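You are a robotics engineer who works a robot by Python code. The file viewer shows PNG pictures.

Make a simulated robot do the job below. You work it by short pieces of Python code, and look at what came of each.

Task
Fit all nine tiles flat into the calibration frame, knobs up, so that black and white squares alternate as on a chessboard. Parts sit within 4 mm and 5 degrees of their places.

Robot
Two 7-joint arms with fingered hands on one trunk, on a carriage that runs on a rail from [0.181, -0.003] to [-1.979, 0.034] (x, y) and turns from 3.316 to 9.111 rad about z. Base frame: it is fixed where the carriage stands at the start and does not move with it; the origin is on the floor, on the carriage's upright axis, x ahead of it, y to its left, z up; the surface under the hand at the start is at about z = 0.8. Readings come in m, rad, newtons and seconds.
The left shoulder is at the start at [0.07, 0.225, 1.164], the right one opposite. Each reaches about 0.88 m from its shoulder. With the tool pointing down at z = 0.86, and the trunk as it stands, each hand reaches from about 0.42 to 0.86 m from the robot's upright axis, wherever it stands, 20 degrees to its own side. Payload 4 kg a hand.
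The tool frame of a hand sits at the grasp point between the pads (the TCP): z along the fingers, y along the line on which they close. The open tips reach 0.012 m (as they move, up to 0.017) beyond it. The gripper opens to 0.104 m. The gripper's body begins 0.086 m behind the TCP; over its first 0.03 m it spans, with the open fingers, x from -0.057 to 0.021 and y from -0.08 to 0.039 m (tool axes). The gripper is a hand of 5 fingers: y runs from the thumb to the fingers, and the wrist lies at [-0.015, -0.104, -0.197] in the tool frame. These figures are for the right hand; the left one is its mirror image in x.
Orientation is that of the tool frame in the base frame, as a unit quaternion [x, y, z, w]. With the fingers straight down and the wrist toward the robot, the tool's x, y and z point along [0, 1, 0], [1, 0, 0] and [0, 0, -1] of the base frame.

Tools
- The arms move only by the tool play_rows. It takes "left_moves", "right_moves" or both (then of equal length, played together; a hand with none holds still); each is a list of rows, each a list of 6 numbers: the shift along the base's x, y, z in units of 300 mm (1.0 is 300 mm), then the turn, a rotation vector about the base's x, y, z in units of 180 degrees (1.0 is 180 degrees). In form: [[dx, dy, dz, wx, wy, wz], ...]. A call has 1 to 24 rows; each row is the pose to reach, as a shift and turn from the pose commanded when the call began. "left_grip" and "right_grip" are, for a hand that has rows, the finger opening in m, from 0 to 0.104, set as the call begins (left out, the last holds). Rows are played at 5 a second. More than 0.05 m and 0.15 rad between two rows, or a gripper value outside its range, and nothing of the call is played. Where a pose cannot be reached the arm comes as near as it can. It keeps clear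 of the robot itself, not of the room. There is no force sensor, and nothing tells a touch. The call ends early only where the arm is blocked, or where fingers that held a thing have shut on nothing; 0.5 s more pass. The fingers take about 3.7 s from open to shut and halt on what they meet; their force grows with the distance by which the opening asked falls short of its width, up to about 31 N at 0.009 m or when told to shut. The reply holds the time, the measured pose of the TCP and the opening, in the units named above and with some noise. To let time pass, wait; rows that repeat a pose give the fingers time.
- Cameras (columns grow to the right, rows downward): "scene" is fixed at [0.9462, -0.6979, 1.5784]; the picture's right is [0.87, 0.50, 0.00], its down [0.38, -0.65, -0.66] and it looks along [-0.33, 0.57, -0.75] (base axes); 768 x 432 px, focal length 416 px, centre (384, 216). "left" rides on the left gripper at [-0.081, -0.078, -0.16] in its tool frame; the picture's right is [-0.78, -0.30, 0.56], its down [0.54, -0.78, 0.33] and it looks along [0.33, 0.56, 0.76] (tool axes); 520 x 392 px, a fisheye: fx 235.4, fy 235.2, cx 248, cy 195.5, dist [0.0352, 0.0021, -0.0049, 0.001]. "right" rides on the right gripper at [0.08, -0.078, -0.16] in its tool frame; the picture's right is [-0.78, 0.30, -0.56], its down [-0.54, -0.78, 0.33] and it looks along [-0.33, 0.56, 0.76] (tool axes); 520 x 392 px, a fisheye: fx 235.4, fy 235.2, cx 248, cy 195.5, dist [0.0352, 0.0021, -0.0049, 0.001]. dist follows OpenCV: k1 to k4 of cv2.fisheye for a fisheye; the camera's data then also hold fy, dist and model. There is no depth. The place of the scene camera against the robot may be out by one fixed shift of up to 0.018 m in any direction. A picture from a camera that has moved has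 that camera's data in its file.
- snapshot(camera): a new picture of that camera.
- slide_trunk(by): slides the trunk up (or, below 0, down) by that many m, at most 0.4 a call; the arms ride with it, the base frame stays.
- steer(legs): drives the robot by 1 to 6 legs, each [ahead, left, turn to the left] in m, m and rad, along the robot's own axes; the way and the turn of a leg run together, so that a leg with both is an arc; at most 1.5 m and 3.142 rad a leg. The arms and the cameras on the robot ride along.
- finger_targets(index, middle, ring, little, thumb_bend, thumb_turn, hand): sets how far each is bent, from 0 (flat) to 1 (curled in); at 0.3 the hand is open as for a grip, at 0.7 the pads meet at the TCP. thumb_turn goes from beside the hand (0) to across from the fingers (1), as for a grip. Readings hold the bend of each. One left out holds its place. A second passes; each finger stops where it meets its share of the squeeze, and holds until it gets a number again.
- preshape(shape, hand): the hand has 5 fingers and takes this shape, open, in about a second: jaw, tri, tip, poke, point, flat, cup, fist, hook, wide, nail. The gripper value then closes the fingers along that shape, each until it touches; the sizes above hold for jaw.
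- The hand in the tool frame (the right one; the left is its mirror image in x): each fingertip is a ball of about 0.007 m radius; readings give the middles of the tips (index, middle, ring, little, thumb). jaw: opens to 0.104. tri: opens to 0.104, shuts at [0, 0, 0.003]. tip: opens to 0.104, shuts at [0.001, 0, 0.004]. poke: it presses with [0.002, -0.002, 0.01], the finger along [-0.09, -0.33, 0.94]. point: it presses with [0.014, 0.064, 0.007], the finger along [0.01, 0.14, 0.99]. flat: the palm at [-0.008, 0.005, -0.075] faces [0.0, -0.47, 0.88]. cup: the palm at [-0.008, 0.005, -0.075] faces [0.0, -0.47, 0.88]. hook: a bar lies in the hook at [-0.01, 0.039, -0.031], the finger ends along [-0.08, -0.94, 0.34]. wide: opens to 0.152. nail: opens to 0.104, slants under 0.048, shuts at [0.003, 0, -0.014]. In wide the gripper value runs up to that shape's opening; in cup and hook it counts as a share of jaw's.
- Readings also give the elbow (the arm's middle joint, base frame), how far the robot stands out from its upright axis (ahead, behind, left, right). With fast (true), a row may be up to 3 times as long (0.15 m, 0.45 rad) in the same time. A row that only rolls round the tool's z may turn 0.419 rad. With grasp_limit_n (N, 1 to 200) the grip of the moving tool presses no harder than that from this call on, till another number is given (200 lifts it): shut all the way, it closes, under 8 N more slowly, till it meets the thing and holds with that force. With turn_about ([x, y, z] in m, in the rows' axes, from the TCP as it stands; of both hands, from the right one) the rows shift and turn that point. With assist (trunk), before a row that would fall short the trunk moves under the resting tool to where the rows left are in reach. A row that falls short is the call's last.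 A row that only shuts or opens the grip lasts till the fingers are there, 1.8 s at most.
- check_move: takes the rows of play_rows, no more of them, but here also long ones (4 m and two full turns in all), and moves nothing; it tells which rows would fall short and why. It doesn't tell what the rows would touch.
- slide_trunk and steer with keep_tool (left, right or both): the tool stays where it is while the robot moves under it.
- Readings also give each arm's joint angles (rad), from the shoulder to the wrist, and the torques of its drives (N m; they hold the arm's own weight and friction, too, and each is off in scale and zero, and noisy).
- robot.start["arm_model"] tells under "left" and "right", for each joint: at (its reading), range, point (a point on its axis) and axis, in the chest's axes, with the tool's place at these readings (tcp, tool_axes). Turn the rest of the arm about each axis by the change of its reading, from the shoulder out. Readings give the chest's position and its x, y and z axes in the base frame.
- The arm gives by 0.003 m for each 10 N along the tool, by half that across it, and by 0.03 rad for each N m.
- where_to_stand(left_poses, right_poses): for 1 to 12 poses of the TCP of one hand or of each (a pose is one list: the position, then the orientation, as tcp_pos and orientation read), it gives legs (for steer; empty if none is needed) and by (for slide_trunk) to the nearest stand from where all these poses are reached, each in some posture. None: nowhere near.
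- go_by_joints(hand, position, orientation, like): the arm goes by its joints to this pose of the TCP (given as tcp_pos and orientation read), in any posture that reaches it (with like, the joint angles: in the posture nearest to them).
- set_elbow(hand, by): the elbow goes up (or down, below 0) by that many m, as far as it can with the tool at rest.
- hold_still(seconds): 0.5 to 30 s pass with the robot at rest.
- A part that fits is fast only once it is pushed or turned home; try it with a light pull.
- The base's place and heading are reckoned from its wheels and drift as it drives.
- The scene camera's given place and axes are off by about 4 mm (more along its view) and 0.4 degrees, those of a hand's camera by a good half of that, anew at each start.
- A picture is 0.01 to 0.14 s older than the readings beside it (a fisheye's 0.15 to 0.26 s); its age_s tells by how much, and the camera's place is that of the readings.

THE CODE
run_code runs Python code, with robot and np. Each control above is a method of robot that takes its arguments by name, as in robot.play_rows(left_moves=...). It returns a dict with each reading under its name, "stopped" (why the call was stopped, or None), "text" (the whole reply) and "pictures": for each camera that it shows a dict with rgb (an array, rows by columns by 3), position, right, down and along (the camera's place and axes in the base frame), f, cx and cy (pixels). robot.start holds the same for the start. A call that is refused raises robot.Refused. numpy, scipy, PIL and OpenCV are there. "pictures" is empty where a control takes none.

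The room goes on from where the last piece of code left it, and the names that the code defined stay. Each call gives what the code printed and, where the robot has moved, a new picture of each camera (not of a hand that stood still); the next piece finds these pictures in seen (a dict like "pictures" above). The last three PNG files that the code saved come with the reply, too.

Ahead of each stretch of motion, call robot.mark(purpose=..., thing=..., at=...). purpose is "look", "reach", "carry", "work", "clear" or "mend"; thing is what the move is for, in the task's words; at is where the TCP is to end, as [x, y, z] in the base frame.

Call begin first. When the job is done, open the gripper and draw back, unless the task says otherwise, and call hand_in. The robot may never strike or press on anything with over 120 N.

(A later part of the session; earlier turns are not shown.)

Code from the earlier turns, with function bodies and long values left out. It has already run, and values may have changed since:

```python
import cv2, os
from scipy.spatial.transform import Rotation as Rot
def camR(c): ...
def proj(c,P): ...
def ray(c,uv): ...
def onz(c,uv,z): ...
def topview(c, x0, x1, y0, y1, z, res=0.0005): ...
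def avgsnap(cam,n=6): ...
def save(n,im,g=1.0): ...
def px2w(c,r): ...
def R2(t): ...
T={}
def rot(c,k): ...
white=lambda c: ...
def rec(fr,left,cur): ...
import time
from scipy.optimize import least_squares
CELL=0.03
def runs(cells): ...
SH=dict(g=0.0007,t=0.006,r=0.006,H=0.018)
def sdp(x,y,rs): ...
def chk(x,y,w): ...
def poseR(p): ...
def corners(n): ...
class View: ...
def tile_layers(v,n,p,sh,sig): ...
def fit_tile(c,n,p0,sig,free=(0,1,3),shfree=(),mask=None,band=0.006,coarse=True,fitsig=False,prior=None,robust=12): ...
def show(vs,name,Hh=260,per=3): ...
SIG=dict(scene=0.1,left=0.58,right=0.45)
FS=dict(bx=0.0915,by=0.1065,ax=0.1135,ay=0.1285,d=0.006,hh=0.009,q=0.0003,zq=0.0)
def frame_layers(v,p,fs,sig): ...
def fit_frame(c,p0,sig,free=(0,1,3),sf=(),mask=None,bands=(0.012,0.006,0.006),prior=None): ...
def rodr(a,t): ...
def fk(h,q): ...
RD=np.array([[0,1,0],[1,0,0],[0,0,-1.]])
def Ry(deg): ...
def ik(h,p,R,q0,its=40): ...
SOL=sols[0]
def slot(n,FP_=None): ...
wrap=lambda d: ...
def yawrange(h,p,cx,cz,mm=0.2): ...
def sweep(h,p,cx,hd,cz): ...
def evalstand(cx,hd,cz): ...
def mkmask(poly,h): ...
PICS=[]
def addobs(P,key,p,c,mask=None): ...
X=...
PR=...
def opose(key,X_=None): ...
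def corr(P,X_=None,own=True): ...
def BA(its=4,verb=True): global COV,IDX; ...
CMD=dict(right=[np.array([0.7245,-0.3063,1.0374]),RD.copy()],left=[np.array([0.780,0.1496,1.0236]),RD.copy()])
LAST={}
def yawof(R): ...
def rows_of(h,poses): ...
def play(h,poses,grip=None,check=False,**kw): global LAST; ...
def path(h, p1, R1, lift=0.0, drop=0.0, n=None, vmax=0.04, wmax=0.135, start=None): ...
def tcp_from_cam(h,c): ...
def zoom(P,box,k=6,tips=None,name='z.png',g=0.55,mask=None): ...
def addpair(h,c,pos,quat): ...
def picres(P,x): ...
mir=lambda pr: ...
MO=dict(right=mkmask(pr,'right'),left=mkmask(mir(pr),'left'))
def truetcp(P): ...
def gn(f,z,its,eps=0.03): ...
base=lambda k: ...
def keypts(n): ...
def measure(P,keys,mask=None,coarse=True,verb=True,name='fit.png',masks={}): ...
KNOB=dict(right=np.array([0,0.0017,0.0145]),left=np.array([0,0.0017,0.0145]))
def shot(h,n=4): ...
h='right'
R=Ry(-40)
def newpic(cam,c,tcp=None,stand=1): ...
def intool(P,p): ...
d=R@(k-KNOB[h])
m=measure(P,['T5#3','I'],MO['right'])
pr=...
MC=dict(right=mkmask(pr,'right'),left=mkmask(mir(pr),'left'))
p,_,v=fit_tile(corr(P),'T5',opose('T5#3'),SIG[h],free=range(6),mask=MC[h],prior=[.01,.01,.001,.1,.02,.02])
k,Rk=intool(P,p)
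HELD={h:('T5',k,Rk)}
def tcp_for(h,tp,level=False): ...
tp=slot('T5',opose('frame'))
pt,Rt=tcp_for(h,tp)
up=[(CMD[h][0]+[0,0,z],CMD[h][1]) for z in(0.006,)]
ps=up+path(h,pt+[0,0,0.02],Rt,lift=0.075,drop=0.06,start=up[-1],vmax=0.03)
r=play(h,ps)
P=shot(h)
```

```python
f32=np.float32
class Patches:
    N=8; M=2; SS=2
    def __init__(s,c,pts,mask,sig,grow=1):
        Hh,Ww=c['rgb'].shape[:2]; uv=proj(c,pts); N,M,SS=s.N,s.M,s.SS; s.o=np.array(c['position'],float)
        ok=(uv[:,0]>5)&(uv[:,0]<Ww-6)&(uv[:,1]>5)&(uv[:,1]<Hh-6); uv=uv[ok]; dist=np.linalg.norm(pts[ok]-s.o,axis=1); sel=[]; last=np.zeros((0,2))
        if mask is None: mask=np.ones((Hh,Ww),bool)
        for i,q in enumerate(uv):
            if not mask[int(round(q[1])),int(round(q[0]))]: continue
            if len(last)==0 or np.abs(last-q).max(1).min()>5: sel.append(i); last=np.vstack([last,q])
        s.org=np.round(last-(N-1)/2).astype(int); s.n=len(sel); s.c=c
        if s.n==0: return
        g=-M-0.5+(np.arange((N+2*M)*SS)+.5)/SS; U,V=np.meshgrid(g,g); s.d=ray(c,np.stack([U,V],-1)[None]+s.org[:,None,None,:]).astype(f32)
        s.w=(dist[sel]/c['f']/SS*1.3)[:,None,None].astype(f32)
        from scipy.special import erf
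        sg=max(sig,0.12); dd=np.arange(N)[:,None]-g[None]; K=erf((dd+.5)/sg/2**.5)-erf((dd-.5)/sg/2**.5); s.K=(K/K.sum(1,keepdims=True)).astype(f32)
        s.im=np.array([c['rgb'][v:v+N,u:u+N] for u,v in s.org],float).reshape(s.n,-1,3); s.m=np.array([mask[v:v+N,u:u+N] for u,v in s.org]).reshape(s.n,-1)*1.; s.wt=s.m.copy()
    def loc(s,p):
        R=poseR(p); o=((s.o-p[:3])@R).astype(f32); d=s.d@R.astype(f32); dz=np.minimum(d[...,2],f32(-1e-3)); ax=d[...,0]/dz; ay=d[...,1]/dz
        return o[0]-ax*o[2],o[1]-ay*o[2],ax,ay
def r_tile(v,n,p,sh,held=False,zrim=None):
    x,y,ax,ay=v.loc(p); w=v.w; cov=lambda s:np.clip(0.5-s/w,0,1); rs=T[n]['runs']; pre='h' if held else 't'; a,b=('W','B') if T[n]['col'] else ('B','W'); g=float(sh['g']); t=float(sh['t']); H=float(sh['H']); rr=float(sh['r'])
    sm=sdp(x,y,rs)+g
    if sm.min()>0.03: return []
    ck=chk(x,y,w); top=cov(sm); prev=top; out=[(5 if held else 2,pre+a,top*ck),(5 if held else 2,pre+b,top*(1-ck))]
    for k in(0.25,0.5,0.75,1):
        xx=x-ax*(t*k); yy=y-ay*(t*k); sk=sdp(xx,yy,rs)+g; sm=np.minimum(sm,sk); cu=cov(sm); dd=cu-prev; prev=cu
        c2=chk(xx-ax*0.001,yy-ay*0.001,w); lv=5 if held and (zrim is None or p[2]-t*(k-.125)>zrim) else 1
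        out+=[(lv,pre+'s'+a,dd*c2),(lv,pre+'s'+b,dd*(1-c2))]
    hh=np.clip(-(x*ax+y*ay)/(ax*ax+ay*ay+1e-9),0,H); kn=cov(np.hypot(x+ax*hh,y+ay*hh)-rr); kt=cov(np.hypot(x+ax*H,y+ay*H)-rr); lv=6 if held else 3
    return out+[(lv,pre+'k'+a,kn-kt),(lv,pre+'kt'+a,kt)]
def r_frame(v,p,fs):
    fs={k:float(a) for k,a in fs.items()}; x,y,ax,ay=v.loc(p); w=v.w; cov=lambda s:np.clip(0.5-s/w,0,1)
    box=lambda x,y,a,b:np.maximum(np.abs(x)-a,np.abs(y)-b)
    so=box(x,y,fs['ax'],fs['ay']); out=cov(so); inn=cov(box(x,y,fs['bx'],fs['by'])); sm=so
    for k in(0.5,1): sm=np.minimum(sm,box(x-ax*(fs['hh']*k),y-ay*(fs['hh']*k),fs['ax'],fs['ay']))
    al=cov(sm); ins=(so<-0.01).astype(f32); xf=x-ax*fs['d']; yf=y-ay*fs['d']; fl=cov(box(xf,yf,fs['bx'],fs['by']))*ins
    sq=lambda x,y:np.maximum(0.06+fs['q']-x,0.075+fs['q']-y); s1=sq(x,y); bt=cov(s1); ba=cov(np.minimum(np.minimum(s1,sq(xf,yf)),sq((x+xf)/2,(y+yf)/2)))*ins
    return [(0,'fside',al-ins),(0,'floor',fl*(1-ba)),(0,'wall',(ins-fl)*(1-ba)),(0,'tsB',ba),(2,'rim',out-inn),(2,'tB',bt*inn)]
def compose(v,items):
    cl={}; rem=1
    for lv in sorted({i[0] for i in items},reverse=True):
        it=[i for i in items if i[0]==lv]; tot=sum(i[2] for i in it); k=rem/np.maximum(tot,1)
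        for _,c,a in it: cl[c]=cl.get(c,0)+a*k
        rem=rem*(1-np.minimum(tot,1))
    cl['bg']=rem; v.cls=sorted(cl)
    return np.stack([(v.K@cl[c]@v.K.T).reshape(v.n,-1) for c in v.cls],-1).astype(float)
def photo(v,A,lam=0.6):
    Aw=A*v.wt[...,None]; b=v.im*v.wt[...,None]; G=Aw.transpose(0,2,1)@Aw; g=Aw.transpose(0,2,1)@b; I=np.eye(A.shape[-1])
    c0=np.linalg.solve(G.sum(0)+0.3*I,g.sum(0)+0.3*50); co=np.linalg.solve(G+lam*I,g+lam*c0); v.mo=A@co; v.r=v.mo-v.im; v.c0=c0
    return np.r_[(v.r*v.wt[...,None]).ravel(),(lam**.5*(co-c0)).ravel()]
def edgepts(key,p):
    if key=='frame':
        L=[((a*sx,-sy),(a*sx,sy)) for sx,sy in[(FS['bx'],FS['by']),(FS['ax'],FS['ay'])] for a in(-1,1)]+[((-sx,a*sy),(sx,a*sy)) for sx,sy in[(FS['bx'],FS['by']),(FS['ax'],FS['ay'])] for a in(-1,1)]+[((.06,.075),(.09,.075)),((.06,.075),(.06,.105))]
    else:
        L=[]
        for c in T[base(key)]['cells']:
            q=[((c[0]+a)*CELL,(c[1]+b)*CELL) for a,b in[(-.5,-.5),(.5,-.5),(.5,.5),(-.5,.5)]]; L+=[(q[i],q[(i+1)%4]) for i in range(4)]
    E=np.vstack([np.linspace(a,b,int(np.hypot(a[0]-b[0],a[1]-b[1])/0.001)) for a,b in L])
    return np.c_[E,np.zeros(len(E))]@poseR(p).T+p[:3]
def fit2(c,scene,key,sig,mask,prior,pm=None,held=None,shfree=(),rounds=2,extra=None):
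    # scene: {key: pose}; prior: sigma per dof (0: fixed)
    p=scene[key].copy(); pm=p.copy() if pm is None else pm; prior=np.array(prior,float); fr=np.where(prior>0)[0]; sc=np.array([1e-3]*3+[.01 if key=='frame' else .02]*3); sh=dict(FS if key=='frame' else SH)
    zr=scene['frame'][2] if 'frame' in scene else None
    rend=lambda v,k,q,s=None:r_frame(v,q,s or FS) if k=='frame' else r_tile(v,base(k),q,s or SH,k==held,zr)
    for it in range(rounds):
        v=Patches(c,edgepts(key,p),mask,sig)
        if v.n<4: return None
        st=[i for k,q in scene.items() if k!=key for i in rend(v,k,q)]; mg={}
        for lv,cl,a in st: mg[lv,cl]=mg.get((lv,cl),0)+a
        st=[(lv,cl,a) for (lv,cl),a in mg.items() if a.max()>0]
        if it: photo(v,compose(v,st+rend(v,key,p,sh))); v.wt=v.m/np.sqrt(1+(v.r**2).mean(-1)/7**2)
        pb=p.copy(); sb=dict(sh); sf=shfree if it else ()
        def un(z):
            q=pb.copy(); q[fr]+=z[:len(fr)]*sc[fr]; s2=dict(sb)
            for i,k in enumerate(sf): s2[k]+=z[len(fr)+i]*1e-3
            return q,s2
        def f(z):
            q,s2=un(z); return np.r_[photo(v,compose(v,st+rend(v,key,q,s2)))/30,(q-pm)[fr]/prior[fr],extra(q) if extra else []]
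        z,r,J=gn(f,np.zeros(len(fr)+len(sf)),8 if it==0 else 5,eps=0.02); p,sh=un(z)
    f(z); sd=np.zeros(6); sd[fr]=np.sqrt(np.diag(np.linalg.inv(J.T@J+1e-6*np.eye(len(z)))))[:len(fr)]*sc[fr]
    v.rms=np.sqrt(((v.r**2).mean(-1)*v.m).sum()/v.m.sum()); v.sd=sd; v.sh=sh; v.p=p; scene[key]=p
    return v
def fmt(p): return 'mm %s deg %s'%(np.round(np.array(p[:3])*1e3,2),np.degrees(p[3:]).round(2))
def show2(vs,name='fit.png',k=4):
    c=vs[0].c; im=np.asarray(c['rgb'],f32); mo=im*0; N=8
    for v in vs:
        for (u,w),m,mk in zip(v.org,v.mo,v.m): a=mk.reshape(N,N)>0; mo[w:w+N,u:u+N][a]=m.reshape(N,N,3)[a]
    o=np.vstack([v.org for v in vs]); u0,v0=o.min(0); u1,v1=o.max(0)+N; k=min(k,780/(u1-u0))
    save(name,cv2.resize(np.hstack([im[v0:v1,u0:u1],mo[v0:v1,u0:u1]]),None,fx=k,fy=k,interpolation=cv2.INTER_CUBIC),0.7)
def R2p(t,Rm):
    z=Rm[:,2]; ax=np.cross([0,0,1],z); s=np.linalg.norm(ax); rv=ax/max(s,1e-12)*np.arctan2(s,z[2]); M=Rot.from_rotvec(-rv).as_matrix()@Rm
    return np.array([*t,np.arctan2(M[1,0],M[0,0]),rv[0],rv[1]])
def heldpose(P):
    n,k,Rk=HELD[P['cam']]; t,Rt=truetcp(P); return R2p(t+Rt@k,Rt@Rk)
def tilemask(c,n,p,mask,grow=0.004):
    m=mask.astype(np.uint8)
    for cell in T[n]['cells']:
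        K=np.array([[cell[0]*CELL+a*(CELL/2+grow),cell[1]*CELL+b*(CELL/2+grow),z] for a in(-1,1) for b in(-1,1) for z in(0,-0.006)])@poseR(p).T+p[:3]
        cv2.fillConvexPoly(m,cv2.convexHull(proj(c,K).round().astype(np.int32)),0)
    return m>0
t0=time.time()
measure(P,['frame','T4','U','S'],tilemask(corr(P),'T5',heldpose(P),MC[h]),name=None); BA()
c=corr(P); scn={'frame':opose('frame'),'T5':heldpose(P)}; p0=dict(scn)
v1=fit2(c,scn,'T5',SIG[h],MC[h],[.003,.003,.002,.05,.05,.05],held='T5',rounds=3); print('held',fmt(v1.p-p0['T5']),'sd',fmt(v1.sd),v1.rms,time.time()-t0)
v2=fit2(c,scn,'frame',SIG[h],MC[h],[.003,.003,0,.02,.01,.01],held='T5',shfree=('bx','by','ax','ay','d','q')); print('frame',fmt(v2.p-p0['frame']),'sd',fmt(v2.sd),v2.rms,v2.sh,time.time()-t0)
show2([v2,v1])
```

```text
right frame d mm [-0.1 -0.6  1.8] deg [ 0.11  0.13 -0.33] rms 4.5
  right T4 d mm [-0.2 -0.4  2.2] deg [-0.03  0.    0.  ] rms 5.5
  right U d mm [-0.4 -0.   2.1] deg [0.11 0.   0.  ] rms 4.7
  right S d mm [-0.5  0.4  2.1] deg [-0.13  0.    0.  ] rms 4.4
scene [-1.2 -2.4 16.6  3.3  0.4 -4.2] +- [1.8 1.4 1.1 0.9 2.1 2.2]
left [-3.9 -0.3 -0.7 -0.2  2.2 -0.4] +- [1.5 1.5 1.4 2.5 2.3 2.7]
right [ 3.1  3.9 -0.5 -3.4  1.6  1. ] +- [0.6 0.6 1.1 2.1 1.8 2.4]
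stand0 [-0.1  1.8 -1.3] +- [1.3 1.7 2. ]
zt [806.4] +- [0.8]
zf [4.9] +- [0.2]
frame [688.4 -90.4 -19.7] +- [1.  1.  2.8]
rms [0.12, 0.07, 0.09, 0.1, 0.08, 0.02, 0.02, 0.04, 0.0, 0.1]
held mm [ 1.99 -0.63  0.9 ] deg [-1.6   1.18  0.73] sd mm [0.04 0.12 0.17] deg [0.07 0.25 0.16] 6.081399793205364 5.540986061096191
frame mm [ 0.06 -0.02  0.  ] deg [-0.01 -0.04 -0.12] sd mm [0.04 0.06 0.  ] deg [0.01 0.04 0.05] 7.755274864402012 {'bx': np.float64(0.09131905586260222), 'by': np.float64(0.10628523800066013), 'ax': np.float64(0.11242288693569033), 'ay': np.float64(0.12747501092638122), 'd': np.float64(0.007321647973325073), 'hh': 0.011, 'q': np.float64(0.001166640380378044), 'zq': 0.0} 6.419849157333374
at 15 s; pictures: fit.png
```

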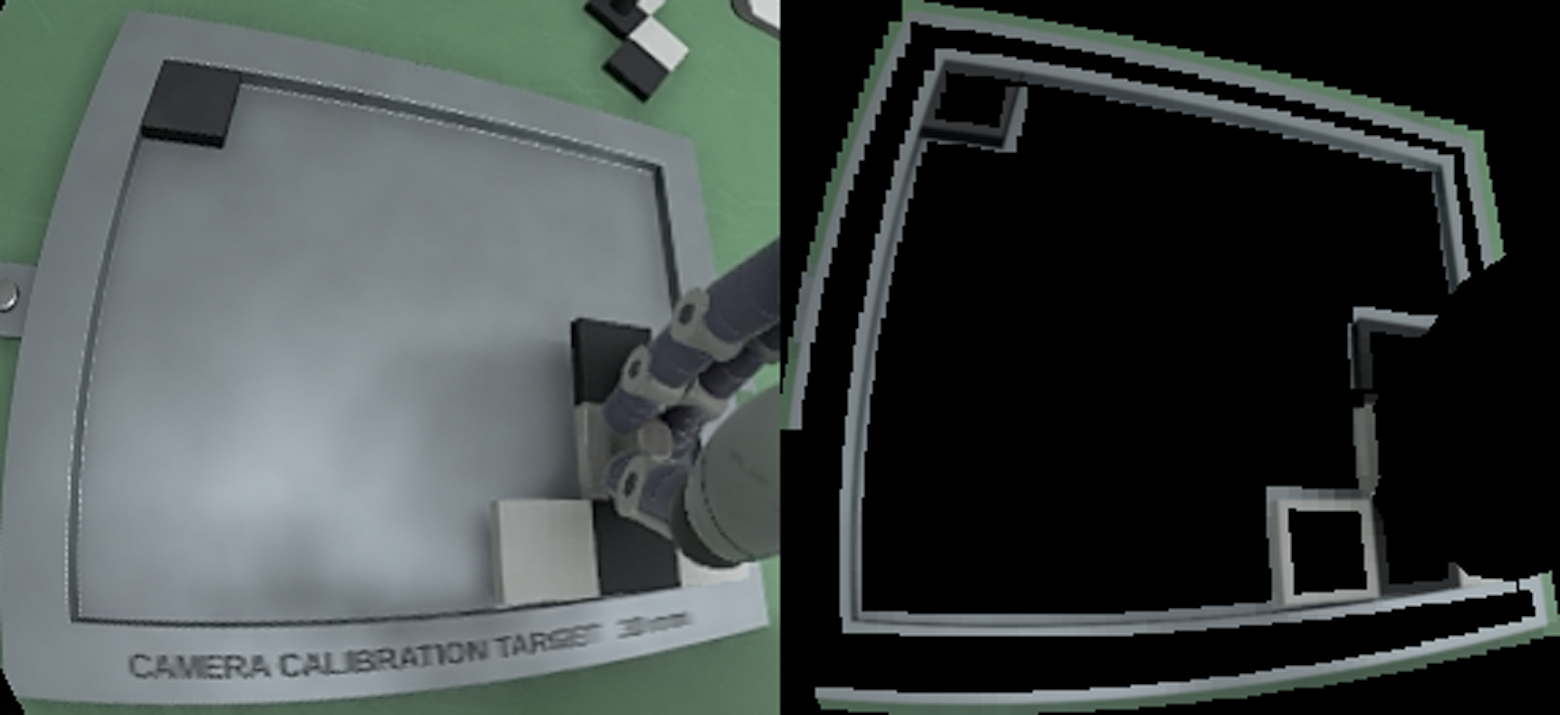

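```python
from scipy.optimize import minimize
FS.update(bx=0.0913,by=0.1063,ax=0.1124,ay=0.1275,d=0.0065,q=0.0011); SH['g']=0.0003
ORDER=['T5','I','U','S','Y','T4','F1','F2','L']; OWN={c:n for n,s in SOL.items() for c in s[2]}; OWN[(5,6)]='#'
EDG=[]
for c_,n in OWN.items():
    if n=='#': continue
    for d in[(1,0),(-1,0),(0,1),(0,-1)]:
        o=OWN.get((c_[0]+d[0],c_[1]+d[1]),'wall')
        if o==n: continue
        for s in(-.5,.5): EDG.append((n,o,np.array(d),np.array([c_[0]+d[0]*.5+s*d[1],c_[1]+d[1]*.5+s*d[0]])))
def disp(n,o,pt): r=(pt-np.array(SOL[n][0]))*30; return o[:2]+np.radians(o[2])*np.array([-r[1],r[0]])
def gap(e,O):
    n,o,d,pt=e; g=0.3-disp(n,O[n],pt)@d
    return g+(1.3 if o=='wall' else 0.9 if o=='#' else 0.3+disp(o,O[o],pt)@d)
PLACED={}
def layout():
    un=[n for n in ORDER if n not in PLACED]; E=[e for e in EDG if e[0] in un and (e[1] in('wall','#') or e[1] in PLACED or ORDER.index(e[1])<ORDER.index(e[0]))]
    W=np.array([0 if any(f[0]==e[0] and (f[2]==-e[2]).all() for f in E) else 0.6 for e in E])
    mk=lambda z:{**PLACED,**{n:z[3*i:3*i+3] for i,n in enumerate(un)}}; gs=lambda z:np.array([gap(e,mk(z)) for e in E]); nz=3*len(un); g0=gs(np.zeros(nz)); A=np.array([gs(e)-g0 for e in np.eye(nz)]).T; reg=np.tile([0.002,0.002,0.3],len(un))
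    def f(z): e=np.exp(-(g0+A@z+W-0.8)/0.25); return np.log(e.sum())+reg@z**2,-A.T@e/0.25/e.sum()+2*reg*z
    return mk(minimize(f,np.zeros(nz),jac=True).x)
def gaps(n,o):
    O={**PLACED,n:np.array(o)}; out={}
    for e in EDG:
        if e[0]==n and (e[1] in O or e[1] in('wall','#')):
            k={(1,0):'+x',(-1,0):'-x',(0,1):'+y',(0,-1):'-y'}[tuple(e[2])]+e[1]; out[k]=min(out.get(k,99),round(float(gap(e,O)),2))
    return dict(sorted(out.items()))
O=layout()
for n in ORDER: print(n,O[n].round(2),min(round(gap(e,O),2) for e in EDG if e[0]==n))
def off2pose(n,o,fp,dz=0):
    (i,j),k,_=SOL[n]; Rf=poseR(fp); return R2p(fp[:3]+Rf@[(i-2.5)*CELL+o[0]*1e-3,(j-3)*CELL+o[1]*1e-3,dz],Rf@rodr([0,0,1],k*np.pi/2+np.radians(o[2])))
def pose2off(n,p,fp):
    (i,j),k,_=SOL[n]; Rf=poseR(fp); q=R2p(Rf.T@(p[:3]-fp[:3]),Rf.T@poseR(p))
    return np.array([(q[0]-(i-2.5)*CELL)*1e3,(q[1]-(j-3)*CELL)*1e3,wrap(np.degrees(q[3])-90*k),q[2]*1e3,*np.degrees(q[4:])])
print('now [dx dy yaw dz tx ty]',pose2off('T5',scn['T5'],scn['frame']).round(2))
def cmd_for(P,cur,tgt,tilt=1.0):
    h=P['cam']; t,Rt=truetcp(P); tg=tgt.copy(); tg[4:]=cur[4:]+tilt*(tgt[4:]-cur[4:]); D=poseR(tg)@poseR(cur).T
    return P['cmd'][0]+(tg[:3]+D@(t-cur[:3])-t),D@P['cmd'][1]
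pc,Rc=cmd_for(P,scn['T5'],off2pose('T5',O['T5']+[1.0,0.6,0],scn['frame'],0.008)); print(pc-CMD[h][0])
r=play(h,path(h,pc,Rc,n=4)); print(r['right_fingertips'])
HELD[h]=('T5',*intool(P,scn['T5']))
def look_held(h,refit=True,name='fit.png',P=None,mask=None):
    P=P or shot(h); n=HELD[h][0]; c=corr(P); mask=MC[h] if mask is None else mask
    scn={'frame':opose('frame'),n:heldpose(P)}; fm=tilemask(c,n,scn[n],mask)
    for m_,o in PLACED.items(): fm=tilemask(c,m_,off2pose(m_,o,scn['frame']),fm,0.005)
    measure(P,['frame'],fm,name=None,verb=False); BA(2,False); c=corr(P); scn={'frame':opose('frame'),n:heldpose(P)}
    for m_,o in PLACED.items(): scn[m_]=off2pose(m_,o,scn['frame'])
    p0=dict(scn); vs=[]
    v=fit2(c,scn,n,SIG[h],mask,[.003,.003,.001,.05,.04,.04],held=n,rounds=3); vs.append(v); print(' in-hand change',fmt(v.p-p0[n]),'sd',fmt(v.sd),'rms %.1f'%v.rms)
    v=fit2(c,scn,'frame',SIG[h],mask,[.003,.003,0,.02,0,0],held=n); vs.append(v); print(' frame',fmt(v.p-p0['frame']),'rms %.1f'%v.rms)
    if refit:
        for m_ in PLACED:
            v=fit2(c,scn,m_,SIG[h],mask,[.001,.001,0,.02,0,0],held=n)
            if v: vs.append(v); print('  placed',m_,pose2off(m_,v.p,scn['frame'])[:3].round(2),'was',PLACED[m_].round(2),'n',v.n,'rms %.1f'%v.rms)
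    HELD[h]=(n,*intool(P,scn[n])); o=pose2off(n,scn[n],scn['frame']); P['scn']=scn
    print(' true-cmd mm',((truetcp(P)[0]-P['cmd'][0])*1e3).round(2),'knob in tool',(HELD[h][1]*1e3).round(2))
    print(n,'[dx dy yaw dz tx ty]',o.round(2),'gaps',gaps(n,o[:3]))
    if name: show2(vs,name)
    return P
P=look_held(h)
```

```text
T5 [-0.95 -0.46  0.05] 0.61
I [-0.54 -0.69  0.04] 0.85
U [0.98 0.34 0.  ] 0.58
S [-0.38  0.4   0.07] 0.84
Y [ 0.06  0.69 -0.02] 0.84
T4 [ 0.45  0.33 -0.01] 0.58
F1 [-0.58  0.01  0.06] 0.82
F2 [-0.06 -0.25 -0.08] 0.79
L [ 0.41 -0.08 -0.06] 0.84
now [dx dy yaw dz tx ty] [ 0.77  0.63 -1.79 21.51  1.01  1.36]
[-0.00101993 -0.0002572  -0.01352286]
right t 16.0 stopped None tcp [0.6435, -0.1504, 0.8321] yaw -28.2 err mm [ 0.5 -0.2  0.3] mrad [0. 2. 2.] w 0.0032
[[0.009, 0.0066, 0.0046], [-0.0077, 0.008, 0.0037], [-0.0251, -0.0049, -0.065], [-0.038, -0.0069, -0.0697], [0.0013, -0.0101, 0.0029]]
right cam-tcp [ 0.643  -0.1505  0.8314] err mm [-0.1 -0.4 -0.4] mrad [0.5 3.5 4.3]
 in-hand change mm [-0.44  0.77  1.22] deg [-0.18  0.34  0.62] sd mm [0.05 0.13 0.19] deg [0.08 0.29 0.17] rms 9.4
 frame mm [0.08 0.03 0.  ] deg [-0.01  0.    0.  ] rms 8.8
 true-cmd mm [-0.22 -0.07  0.09] knob in tool [ 0.7  -0.49 12.12]
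T5 [dx dy yaw dz tx ty] [ 0.62 -0.09 -0.04  8.42  0.53  0.69] gaps {'-xwall': 2.18, '-ywall': 1.52}
at 16 s; pictures: scene, right, fit.png
```

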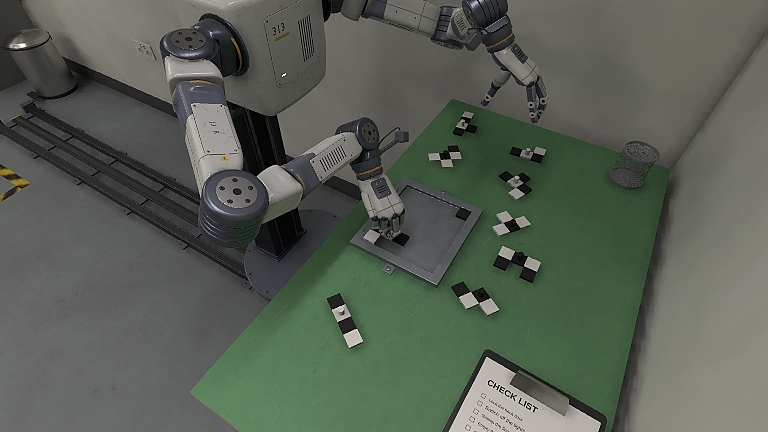

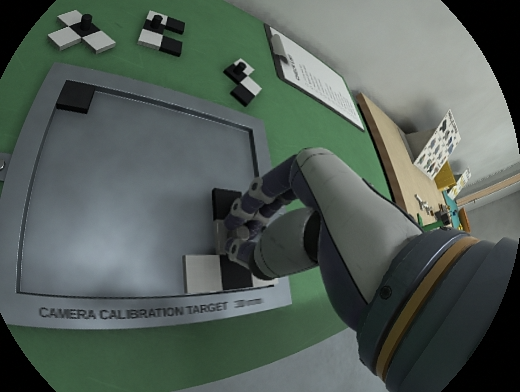

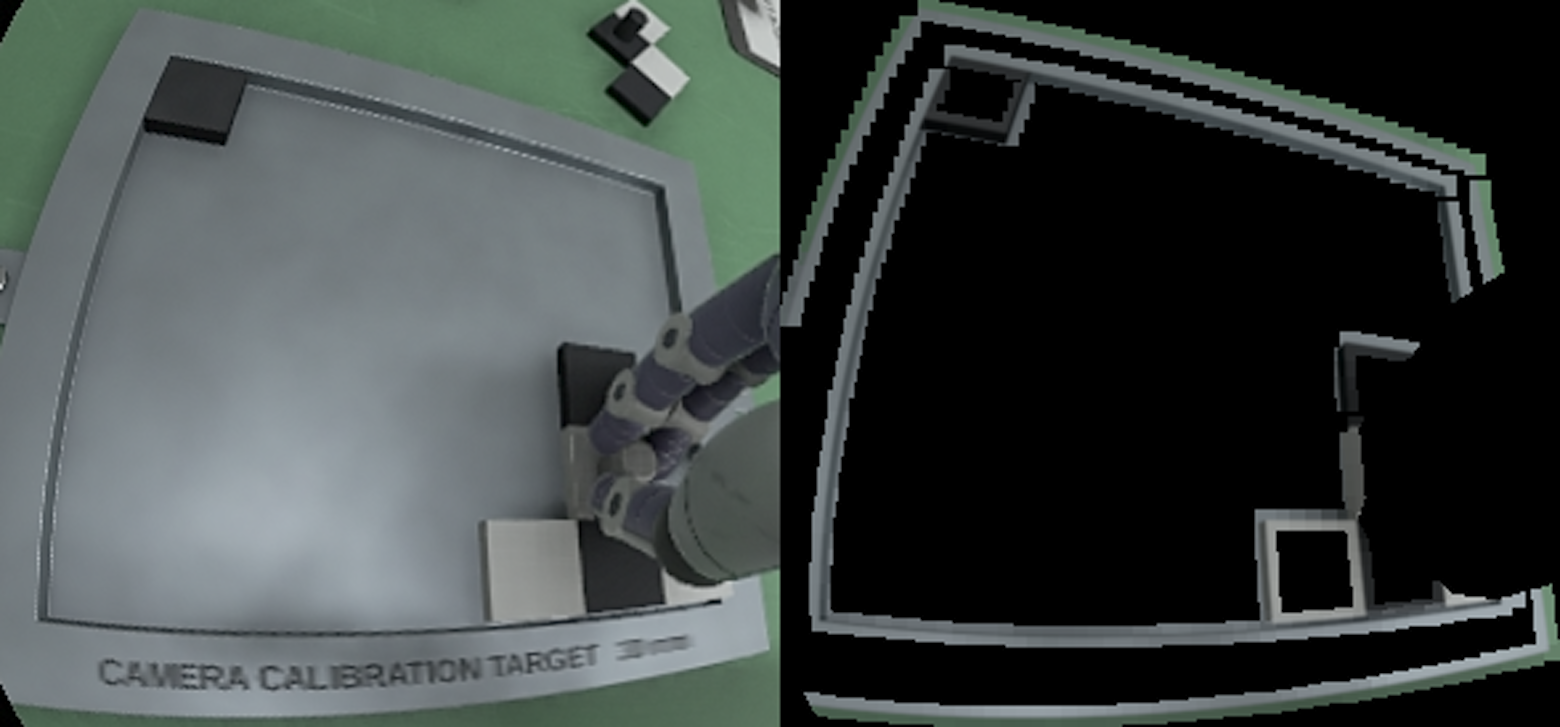

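```python
def wire(P,scn,box,k=9,name=None,g=0.6,keys=None):
    c=corr(P); u0,v0,u1,v1=box; im=cv2.resize(np.asarray(c['rgb'],f32)[v0:v1,u0:u1],None,fx=k,fy=k,interpolation=cv2.INTER_CUBIC); im=np.ascontiguousarray((255*(np.clip(im,0,255)/255)**g).astype(np.uint8))
    for key,p in scn.items():
        if keys and key not in keys: continue
        for dz,col in[(0,(255,0,0)),(-0.006,(0,255,255))][:1 if key=='frame' else 2]:
            for u,v in proj(c,edgepts(key,p)[::2]+[0,0,dz]): cv2.circle(im,(int((u-u0+.5)*k),int((v-v0+.5)*k)),1,col,-1)
    if name: save(name,im)
    return im
a=wire(P,{},(175,180,290,305),6); b=wire(PICS[-2],{},(175,180,290,305),6); save('a.png',np.hstack([b,a]))
wire(P,P['scn'],(175,180,290,305),10,'b.png',keys=['T5'])
```

```text
at 16 s; pictures: a.png, b.png
```

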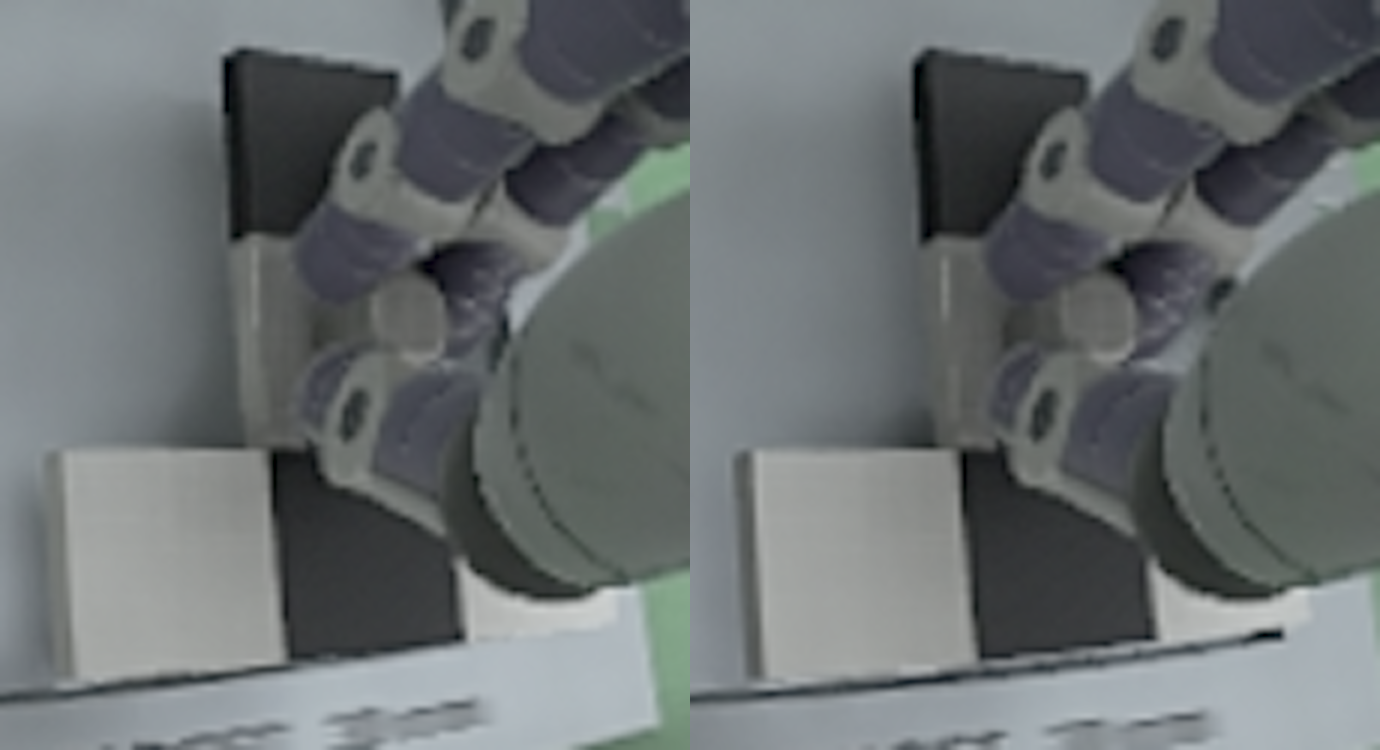

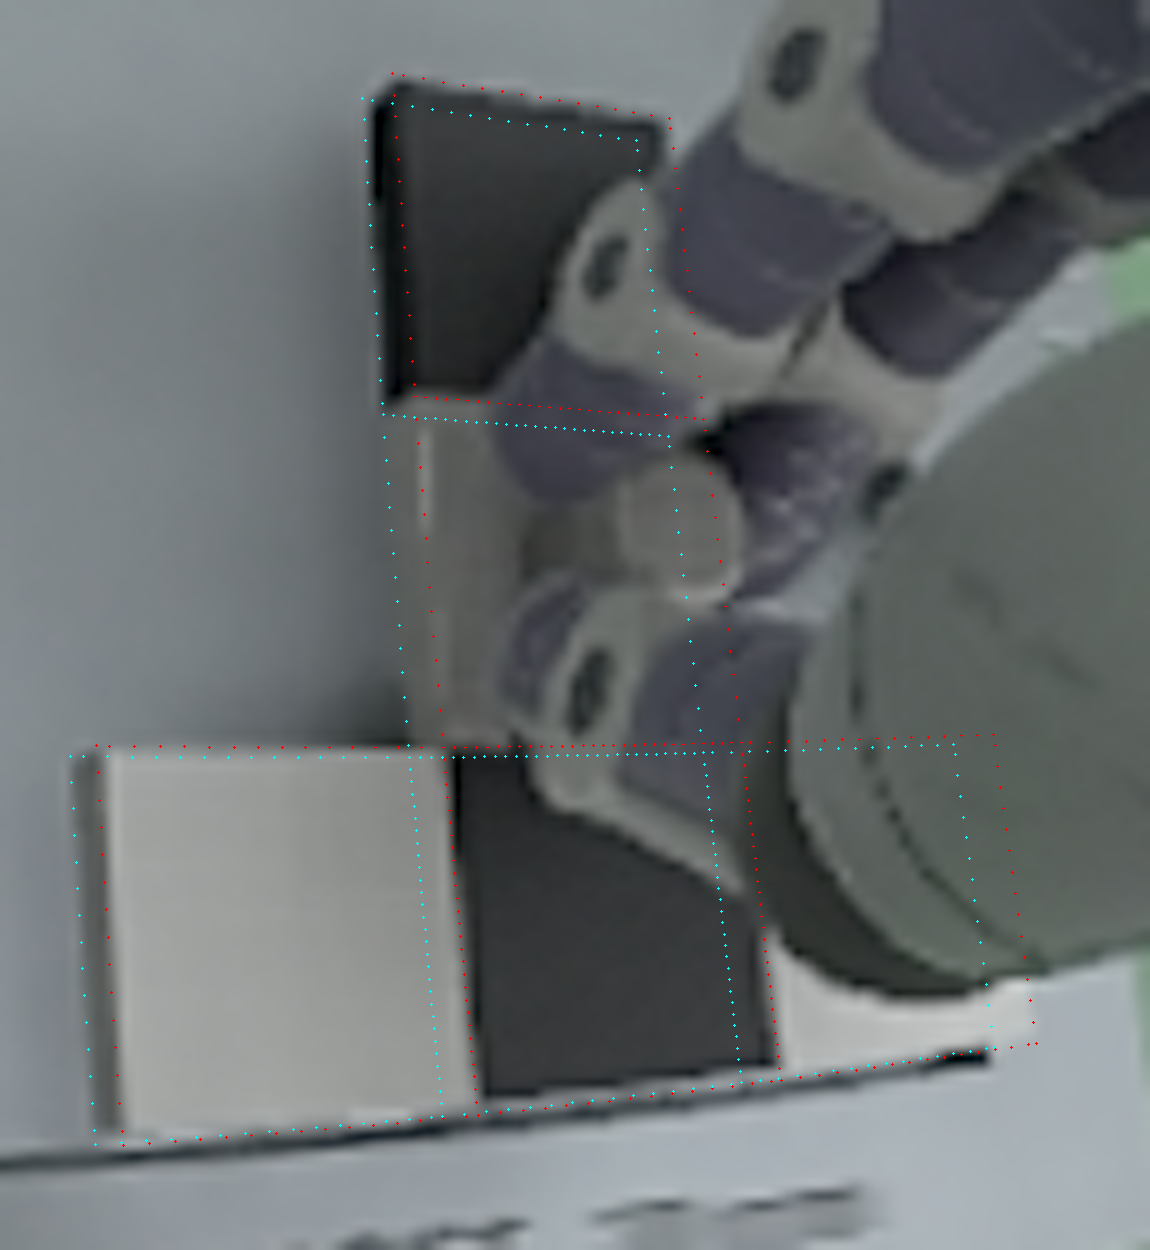

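```python
from scipy.special import erf
_init=Patches.__init__ if not hasattr(Patches,'_o') else Patches._o
Patches._o=_init; Patches.M=3
PSF=dict(right=[0.45,0.0,1.2,1.0],left=[0.58,0.0,1.2,1.0],scene=[0.15,0,1.2,1.0])
def setpsf(s,psf):
    sg,a,s2,gam=psf; g=-s.M-0.5+(np.arange((s.N+2*s.M)*s.SS)+.5)/s.SS; dd=np.arange(s.N)[:,None]-g[None]
    def K(sg): K=erf((dd+.5)/sg/2**.5)-erf((dd-.5)/sg/2**.5); return K/K.sum(1,keepdims=True)
    s.K=((1+a)*K(abs(sg))-a*K(np.hypot(sg,s2))).astype(f32); s.im=128*(np.maximum(s.im0,0)/128)**gam; s.gam=gam
def _ni(s,c,pts,mask,sig):
    Patches._o(s,c,pts,mask,0.4)
    if s.n: s.im0=s.im.copy(); setpsf(s,sig)
Patches.__init__=_ni
LAM=[0.25]
_photo=photo if '_photo' not in globals() else _photo
def photo(v,A): return _photo(v,A,LAM[0])
def tunepsf(Q,key,mask,h):
    c=corr(Q); scn={key:opose(key)}
    for it in range(2):
        v=fit2(c,scn,key,PSF[h],mask,[.003,.003,.003,.05,0,0],shfree=('g','t','r','H')); print(fmt(v.p-opose(key)),{a:round(float(b)*1e3,2) for a,b in v.sh.items()},v.rms)
        items=r_tile(v,base(key),v.p,v.sh); v.wt=v.m
        def f(z):
            setpsf(v,z); photo(v,compose(v,items)); return ((128*(np.maximum(v.mo,1)/128)**(1/z[3])-v.im0)*v.m[...,None]).ravel()
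        r=least_squares(f,np.clip(PSF[h],[0.13,0.01,0.61,0.71],[1.4,2.9,1.7,2.3]),diff_step=1e-2,bounds=([0.12,0,0.6,0.7],[1.5,3,1.8,2.4])); PSF[h]=list(r.x); print(r.x,np.sqrt((r.fun**2).sum()/3/v.m.sum()))
    v=fit2(c,scn,key,PSF[h],mask,[.003,.003,.003,.05,0,0],shfree=('g','t','r','H')); print(fmt(v.p-opose(key)),{a:round(float(b)*1e3,2) for a,b in v.sh.items()},v.rms)
    return v
v=tunepsf(PICS[5],'T5#2',MO['right'],'right'); show2([v],'a.png',7)
for Q,k in[(PICS[7],'I'),(PICS[8],'I'),(PICS[8],'T5#3'),(PICS[-2],'T4'),(PICS[-2],'U'),(PICS[-2],'S'),(PICS[-1],'T4'),(PICS[-1],'U'),(PICS[-1],'S')]:
    v=fit2(corr(Q),{k:opose(k)},k,PSF['right'],MO['right'],[.003,.003,.001,.05,0,0],shfree=('g','t') if k in('I','T5#3') else ('g','t','r','H'),rounds=3); print(k,fmt(v.p-opose(k)),{a:round(float(b)*1e3,2) for a,b in v.sh.items()},v.rms.round(1))
```

```text
mm [0.16 0.21 0.65] deg [-0.03  0.    0.  ] {'g': 0.31, 't': 5.58, 'r': 3.77, 'H': 21.16} 6.476619619305876
[0.41652982 0.29363167 1.65650474 1.05734749] 5.622595361019808
mm [0.15 0.23 0.71] deg [-0.02  0.    0.  ] {'g': 0.35, 't': 5.66, 'r': 4.03, 'H': 20.35} 5.851794319213463
[0.40350276 0.29344546 1.65861311 1.09913234] 5.548782919338462
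mm [0.14 0.22 0.69] deg [-0.02  0.    0.  ] {'g': 0.35, 't': 5.76, 'r': 4.11, 'H': 20.15} 5.986277758239054
I mm [0.5  0.52 1.06] deg [0.01 0.   0.  ] {'g': 0.44, 't': 6.36, 'r': 6.0, 'H': 16.0} 6.3
I mm [0.5  0.42 0.87] deg [-0.  0.  0.] {'g': 0.49, 't': 6.99, 'r': 6.0, 'H': 16.0} 5.8
T5#3 mm [0.05 0.33 0.62] deg [-0.03  0.    0.  ] {'g': 0.4, 't': 6.02, 'r': 6.0, 'H': 16.0} 5.2
T4 mm [-0.08 -0.01  0.08] deg [-0.07  0.    0.  ] {'g': 0.21, 't': 6.02, 'r': 6.42, 'H': 16.34} 7.9
U mm [-1.23  0.17  0.76] deg [0.11 0.   0.  ] {'g': 0.33, 't': 6.76, 'r': 6.21, 'H': 16.41} 5.8
S mm [-0.99  0.69  0.87] deg [-0.18  0.    0.  ] {'g': 0.41, 't': 6.55, 'r': 6.04, 'H': 16.36} 5.9
T4 mm [-0.42  0.11  0.05] deg [0.03 0.   0.  ] {'g': 0.24, 't': 6.01, 'r': 6.39, 'H': 16.13} 7.6
U mm [-0.85  0.4   0.26] deg [0.08 0.   0.  ] {'g': 0.29, 't': 6.81, 'r': 6.2, 'H': 16.27} 5.8
S mm [-1.42  1.21  0.85] deg [-0.04  0.    0.  ] {'g': 0.41, 't': 6.52, 'r': 6.13, 'H': 16.42} 5.8
at 16 s; pictures: a.png
```

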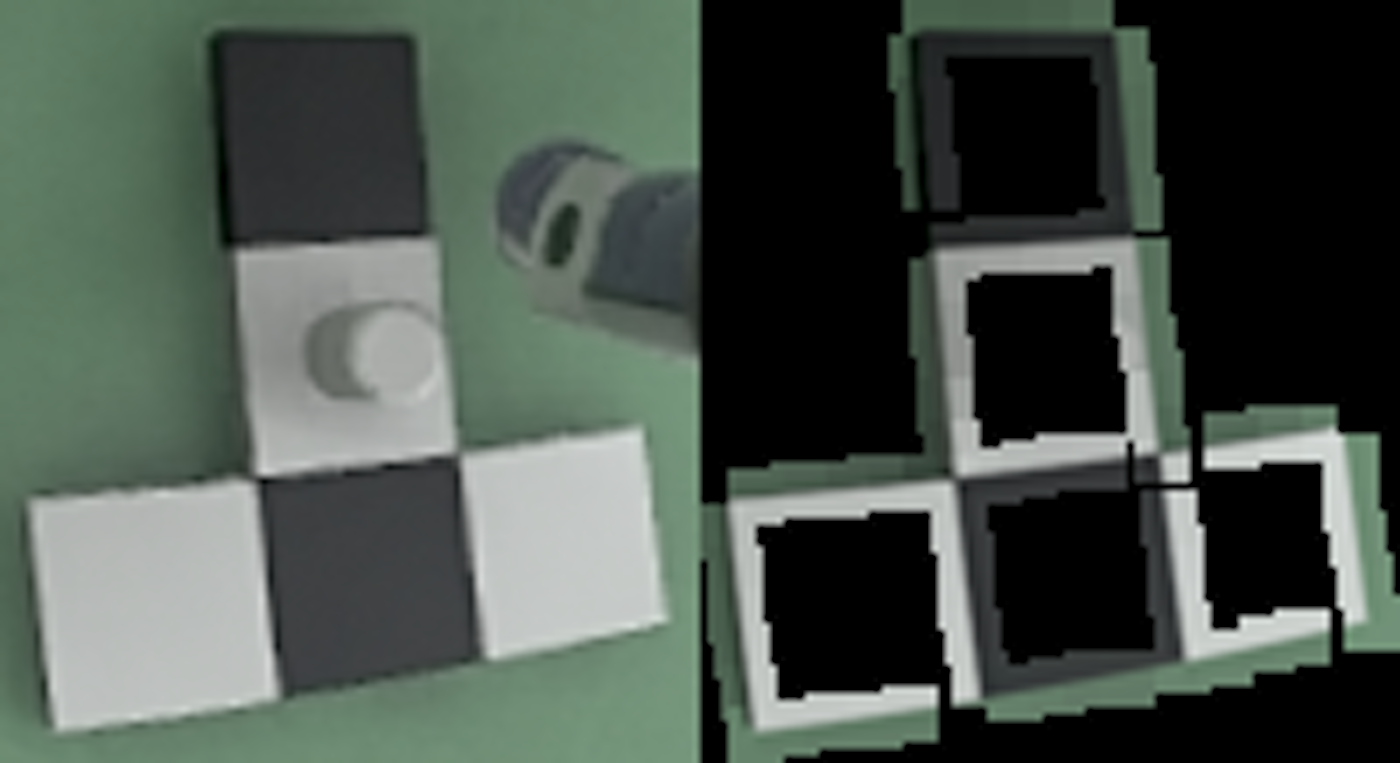

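```python
SH.update(g=0.00037,t=0.0062,r=0.0061,H=0.0162); PSF['right']=[0.41,0.29,1.65,1.08]
pr=[(222,221),(229,212),(232,200),(241,195),(248,190),(252,177),(260,175),(282,158),(305,144),(340,150),(420,215),(520,215),(520,392),(350,392),(315,270),(278,280),(270,283),(256,281),(246,272),(227,264),(223,254),(225,241),(226,229)]
MC=dict(right=mkmask(pr,'right'),left=mkmask(mir(pr),'left'))
k0=HELD[h]
for Q in PICS[-3:]:
  for pz in(0.003,0.0002):
    HELD[h]=('T5',np.array([0,0.0,0.0138]),k0[2]); scn={'frame':opose('frame'),'T5':heldpose(Q)}
    v=fit2(corr(Q),scn,'T5',PSF[h],MC[h],[.003,.003,pz,.05,.03,.03],held='T5',rounds=3); k,Rk=intool(Q,v.p)
    print(pz,(k*1e3).round(2),np.degrees(R2p(k,RD@Rk)[3:]).round(2),v.rms.round(2),fmt(v.sd))
show2([v],'a.png',7)
```

```text
0.003 [ 0.31 -1.99 13.24] [2.909e+01 1.000e-02 4.600e-01] 5.34 mm [0.03 0.08 0.13] deg [0.05 0.17 0.11]
0.0002 [ 0.19 -1.91 13.51] [29.11 -0.12  0.35] 5.41 mm [0.03 0.07 0.11] deg [0.05 0.16 0.12]
0.003 [ 0.66 -0.11 12.55] [27.32  0.76  2.05] 5.9 mm [0.03 0.09 0.13] deg [0.06 0.19 0.12]
0.0002 [ 0.37  0.11 13.16] [27.42  0.57  1.65] 6.15 mm [0.03 0.08 0.11] deg [0.06 0.19 0.12]
0.003 [ 0.89 -0.62 11.76] [27.31  0.62  2.39] 9.14 mm [0.04 0.1  0.14] deg [0.06 0.19 0.13]
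0.0002 [ 0.35 -0.16 12.93] [27.4   0.16  1.7 ] 9.55 mm [0.04 0.09 0.12] deg [0.07 0.21 0.15]
at 16 s; pictures: a.png
```

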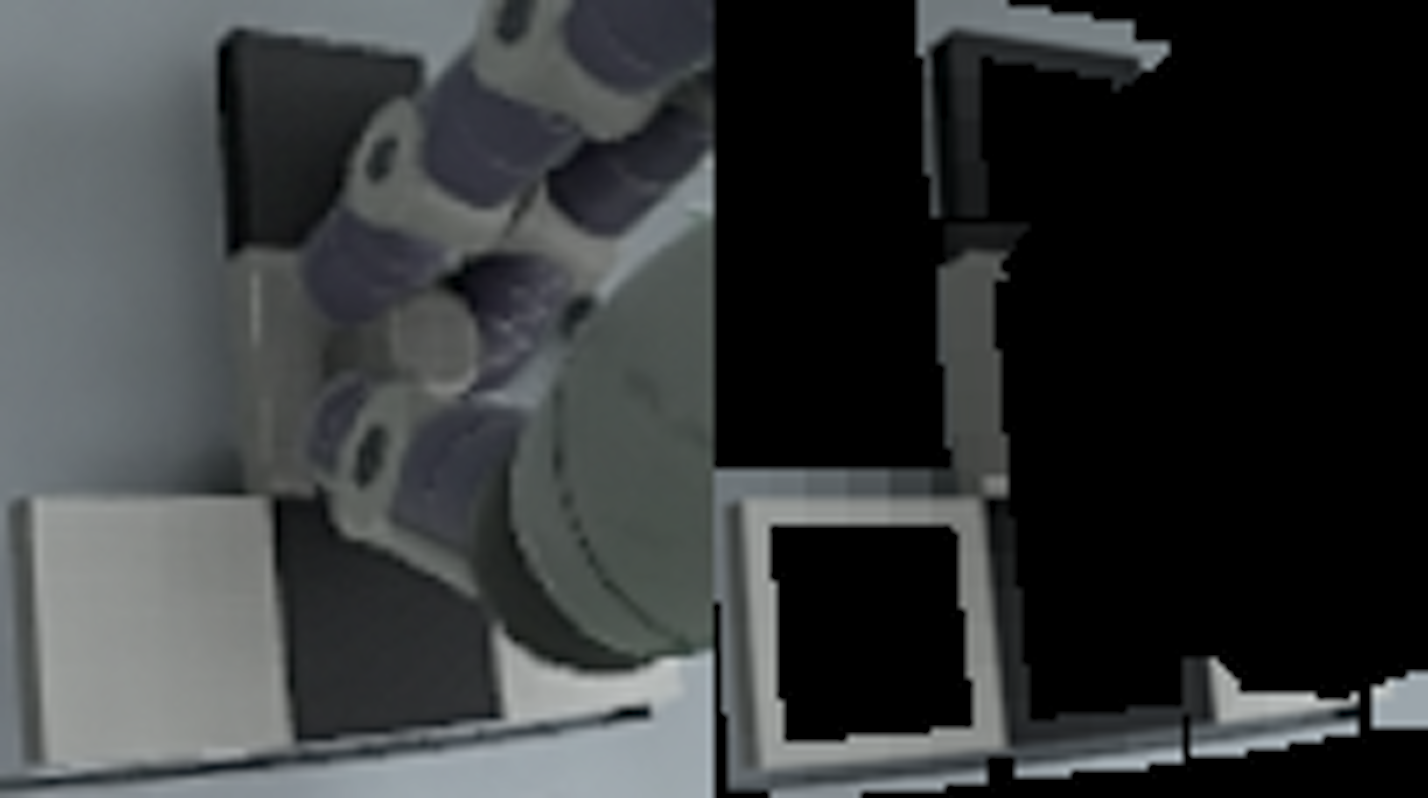

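```python
ZG={h:0.0136}
def gap(e,O):
    n,o,d,pt=e; G=SH['g']*1e3; g=G-disp(n,O[n],pt)@d
    return g+(1.3 if o=='wall' else 0.9 if o=='#' else G+disp(o,O[o],pt)@d)
def localize(P,mask,heldn=None,table=()):
    h=P['cam']; c=corr(P); fm=mask
    if heldn: fm=tilemask(c,heldn,heldpose(P),fm)
    for m_,o in PLACED.items(): fm=tilemask(c,m_,off2pose(m_,o,opose('frame')),fm,0.005)
    measure(P,['frame'],fm,name=None,verb=False); BA(2,False); c=corr(P); scn={'frame':opose('frame')}
    if heldn: scn[heldn]=heldpose(P)
    for m_,o in PLACED.items(): scn[m_]=off2pose(m_,o,scn['frame'])
    return c,scn
def look_held(h,refit=True,name='fit.png',P=None,mask=None,pz=0.0001,pt=0.02):
    P=P or shot(h); n,k,Rk=HELD[h]; mask=MC[h] if mask is None else mask
    c,scn=localize(P,mask,n); p0=dict(scn); vs=[]; pm=scn[n].copy(); pm[2]+=k[2]-ZG[h]
    v=fit2(c,scn,n,PSF[h],mask,[.003,.003,pz,.05,pt,pt],pm=pm,held=n,rounds=3); vs.append(v); print(' in-hand change',fmt(v.p-p0[n]),'rms %.1f'%v.rms)
    v=fit2(c,scn,'frame',PSF[h],mask,[.003,.003,0,.02,0,0],held=n); vs.append(v); print(' frame',fmt(v.p-p0['frame']),'rms %.1f'%v.rms); P['seen']={}
    if refit:
        for m_ in PLACED:
            v=fit2(c,scn,m_,PSF[h],mask,[.001,.001,0,.02,0,0],held=n)
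            if v: vs.append(v); P['seen'][m_]=pose2off(m_,v.p,scn['frame'])[:3]; print('  placed',m_,P['seen'][m_].round(2),'was',PLACED[m_].round(2),'n',v.n,'rms %.1f'%v.rms)
    HELD[h]=(n,*intool(P,scn[n])); o=pose2off(n,scn[n],scn['frame']); P['scn']=scn; P['o']=o
    print(' true-cmd mm',((truetcp(P)[0]-P['cmd'][0])*1e3).round(2),'knob in tool',(HELD[h][1]*1e3).round(2),'torq',P['read'][h+'_joint torques'])
    print(n,'[dx dy yaw dz tx ty]',o.round(2),'gaps',gaps(n,o[:3]))
    if name: show2(vs,name)
    return P
HELD[h]=('T5',k,Rk); P=look_held(h,P=P,name=None)
def lower(P,steps,tilt=0.0):
    h=P['cam']; n=HELD[h][0]; s=P['scn']
    ps=[cmd_for(P,s[n],off2pose(n,o,s['frame'],dz*1e-3),tilt) for o,dz in steps]; print(' move mm',((ps[-1][0]-CMD[h][0])*1e3).round(2),'deg',np.degrees(Rot.from_matrix(ps[-1][1]@CMD[h][1].T).as_rotvec()).round(2))
    return play(h,ps)
O=layout(); o=O['T5']; print(o)
r=lower(P,[(o+[1,.5,0],6),(o+[.6,.3,0],3),(o,1),(o,-0.3)]); print(r['right_fingertips'])
P=look_held(h)
```

```text
in-hand change mm [ 0.13 -0.29 -0.48] deg [ 0.02 -0.36 -0.07] rms 9.9
 frame mm [0.17 0.05 0.  ] deg [-0.02  0.    0.  ] rms 8.3
 true-cmd mm [-0.22 -0.07  0.1 ] knob in tool [ 0.16  0.08 13.41] torq [10.23, 1.35, 5.34, 2.05, -0.51, 0.36, 0.01]
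T5 [dx dy yaw dz tx ty] [ 0.82 -0.87  0.13  7.16 -0.38  0.21] gaps {'-xwall': 2.39, '-ywall': 0.69}
[-0.9038916  -0.42723706  0.05202286]
 move mm [-1.72  0.48 -7.46] deg [-0.   -0.   -0.08]
right t 17.0 stopped None tcp [0.6413, -0.1499, 0.8272] yaw -28.2 err mm [ 0.  -0.2  2.9] mrad [3. 1. 3.] w 0.0034
[[0.009, 0.0066, 0.0046], [-0.0077, 0.008, 0.0037], [-0.0251, -0.0049, -0.065], [-0.038, -0.0069, -0.0697], [0.0017, -0.0103, 0.0028]]
right cam-tcp [ 0.6392 -0.1493  0.826 ] err mm [-2.1  0.4  1.7] mrad [1.1 3.2 1.8]
 in-hand change mm [ 0.24 -0.07 -0.05] deg [-0.12  0.15 -0.26] rms 6.6
 frame mm [0.15 0.1  0.  ] deg [-0.06  0.    0.  ] rms 8.7
 true-cmd mm [-0.74  1.22  1.37] knob in tool [ 0.21  0.32 13.47] torq [9.01, 0.6, 4.43, 2.66, -0.19, 0.13, -0.01]
T5 [dx dy yaw dz tx ty] [-1.05  0.99  0.16  0.87 -0.22 -0.09] gaps {'-xwall': 0.5, '-ywall': 2.54}
at 17 s; pictures: scene, right, fit.png
```

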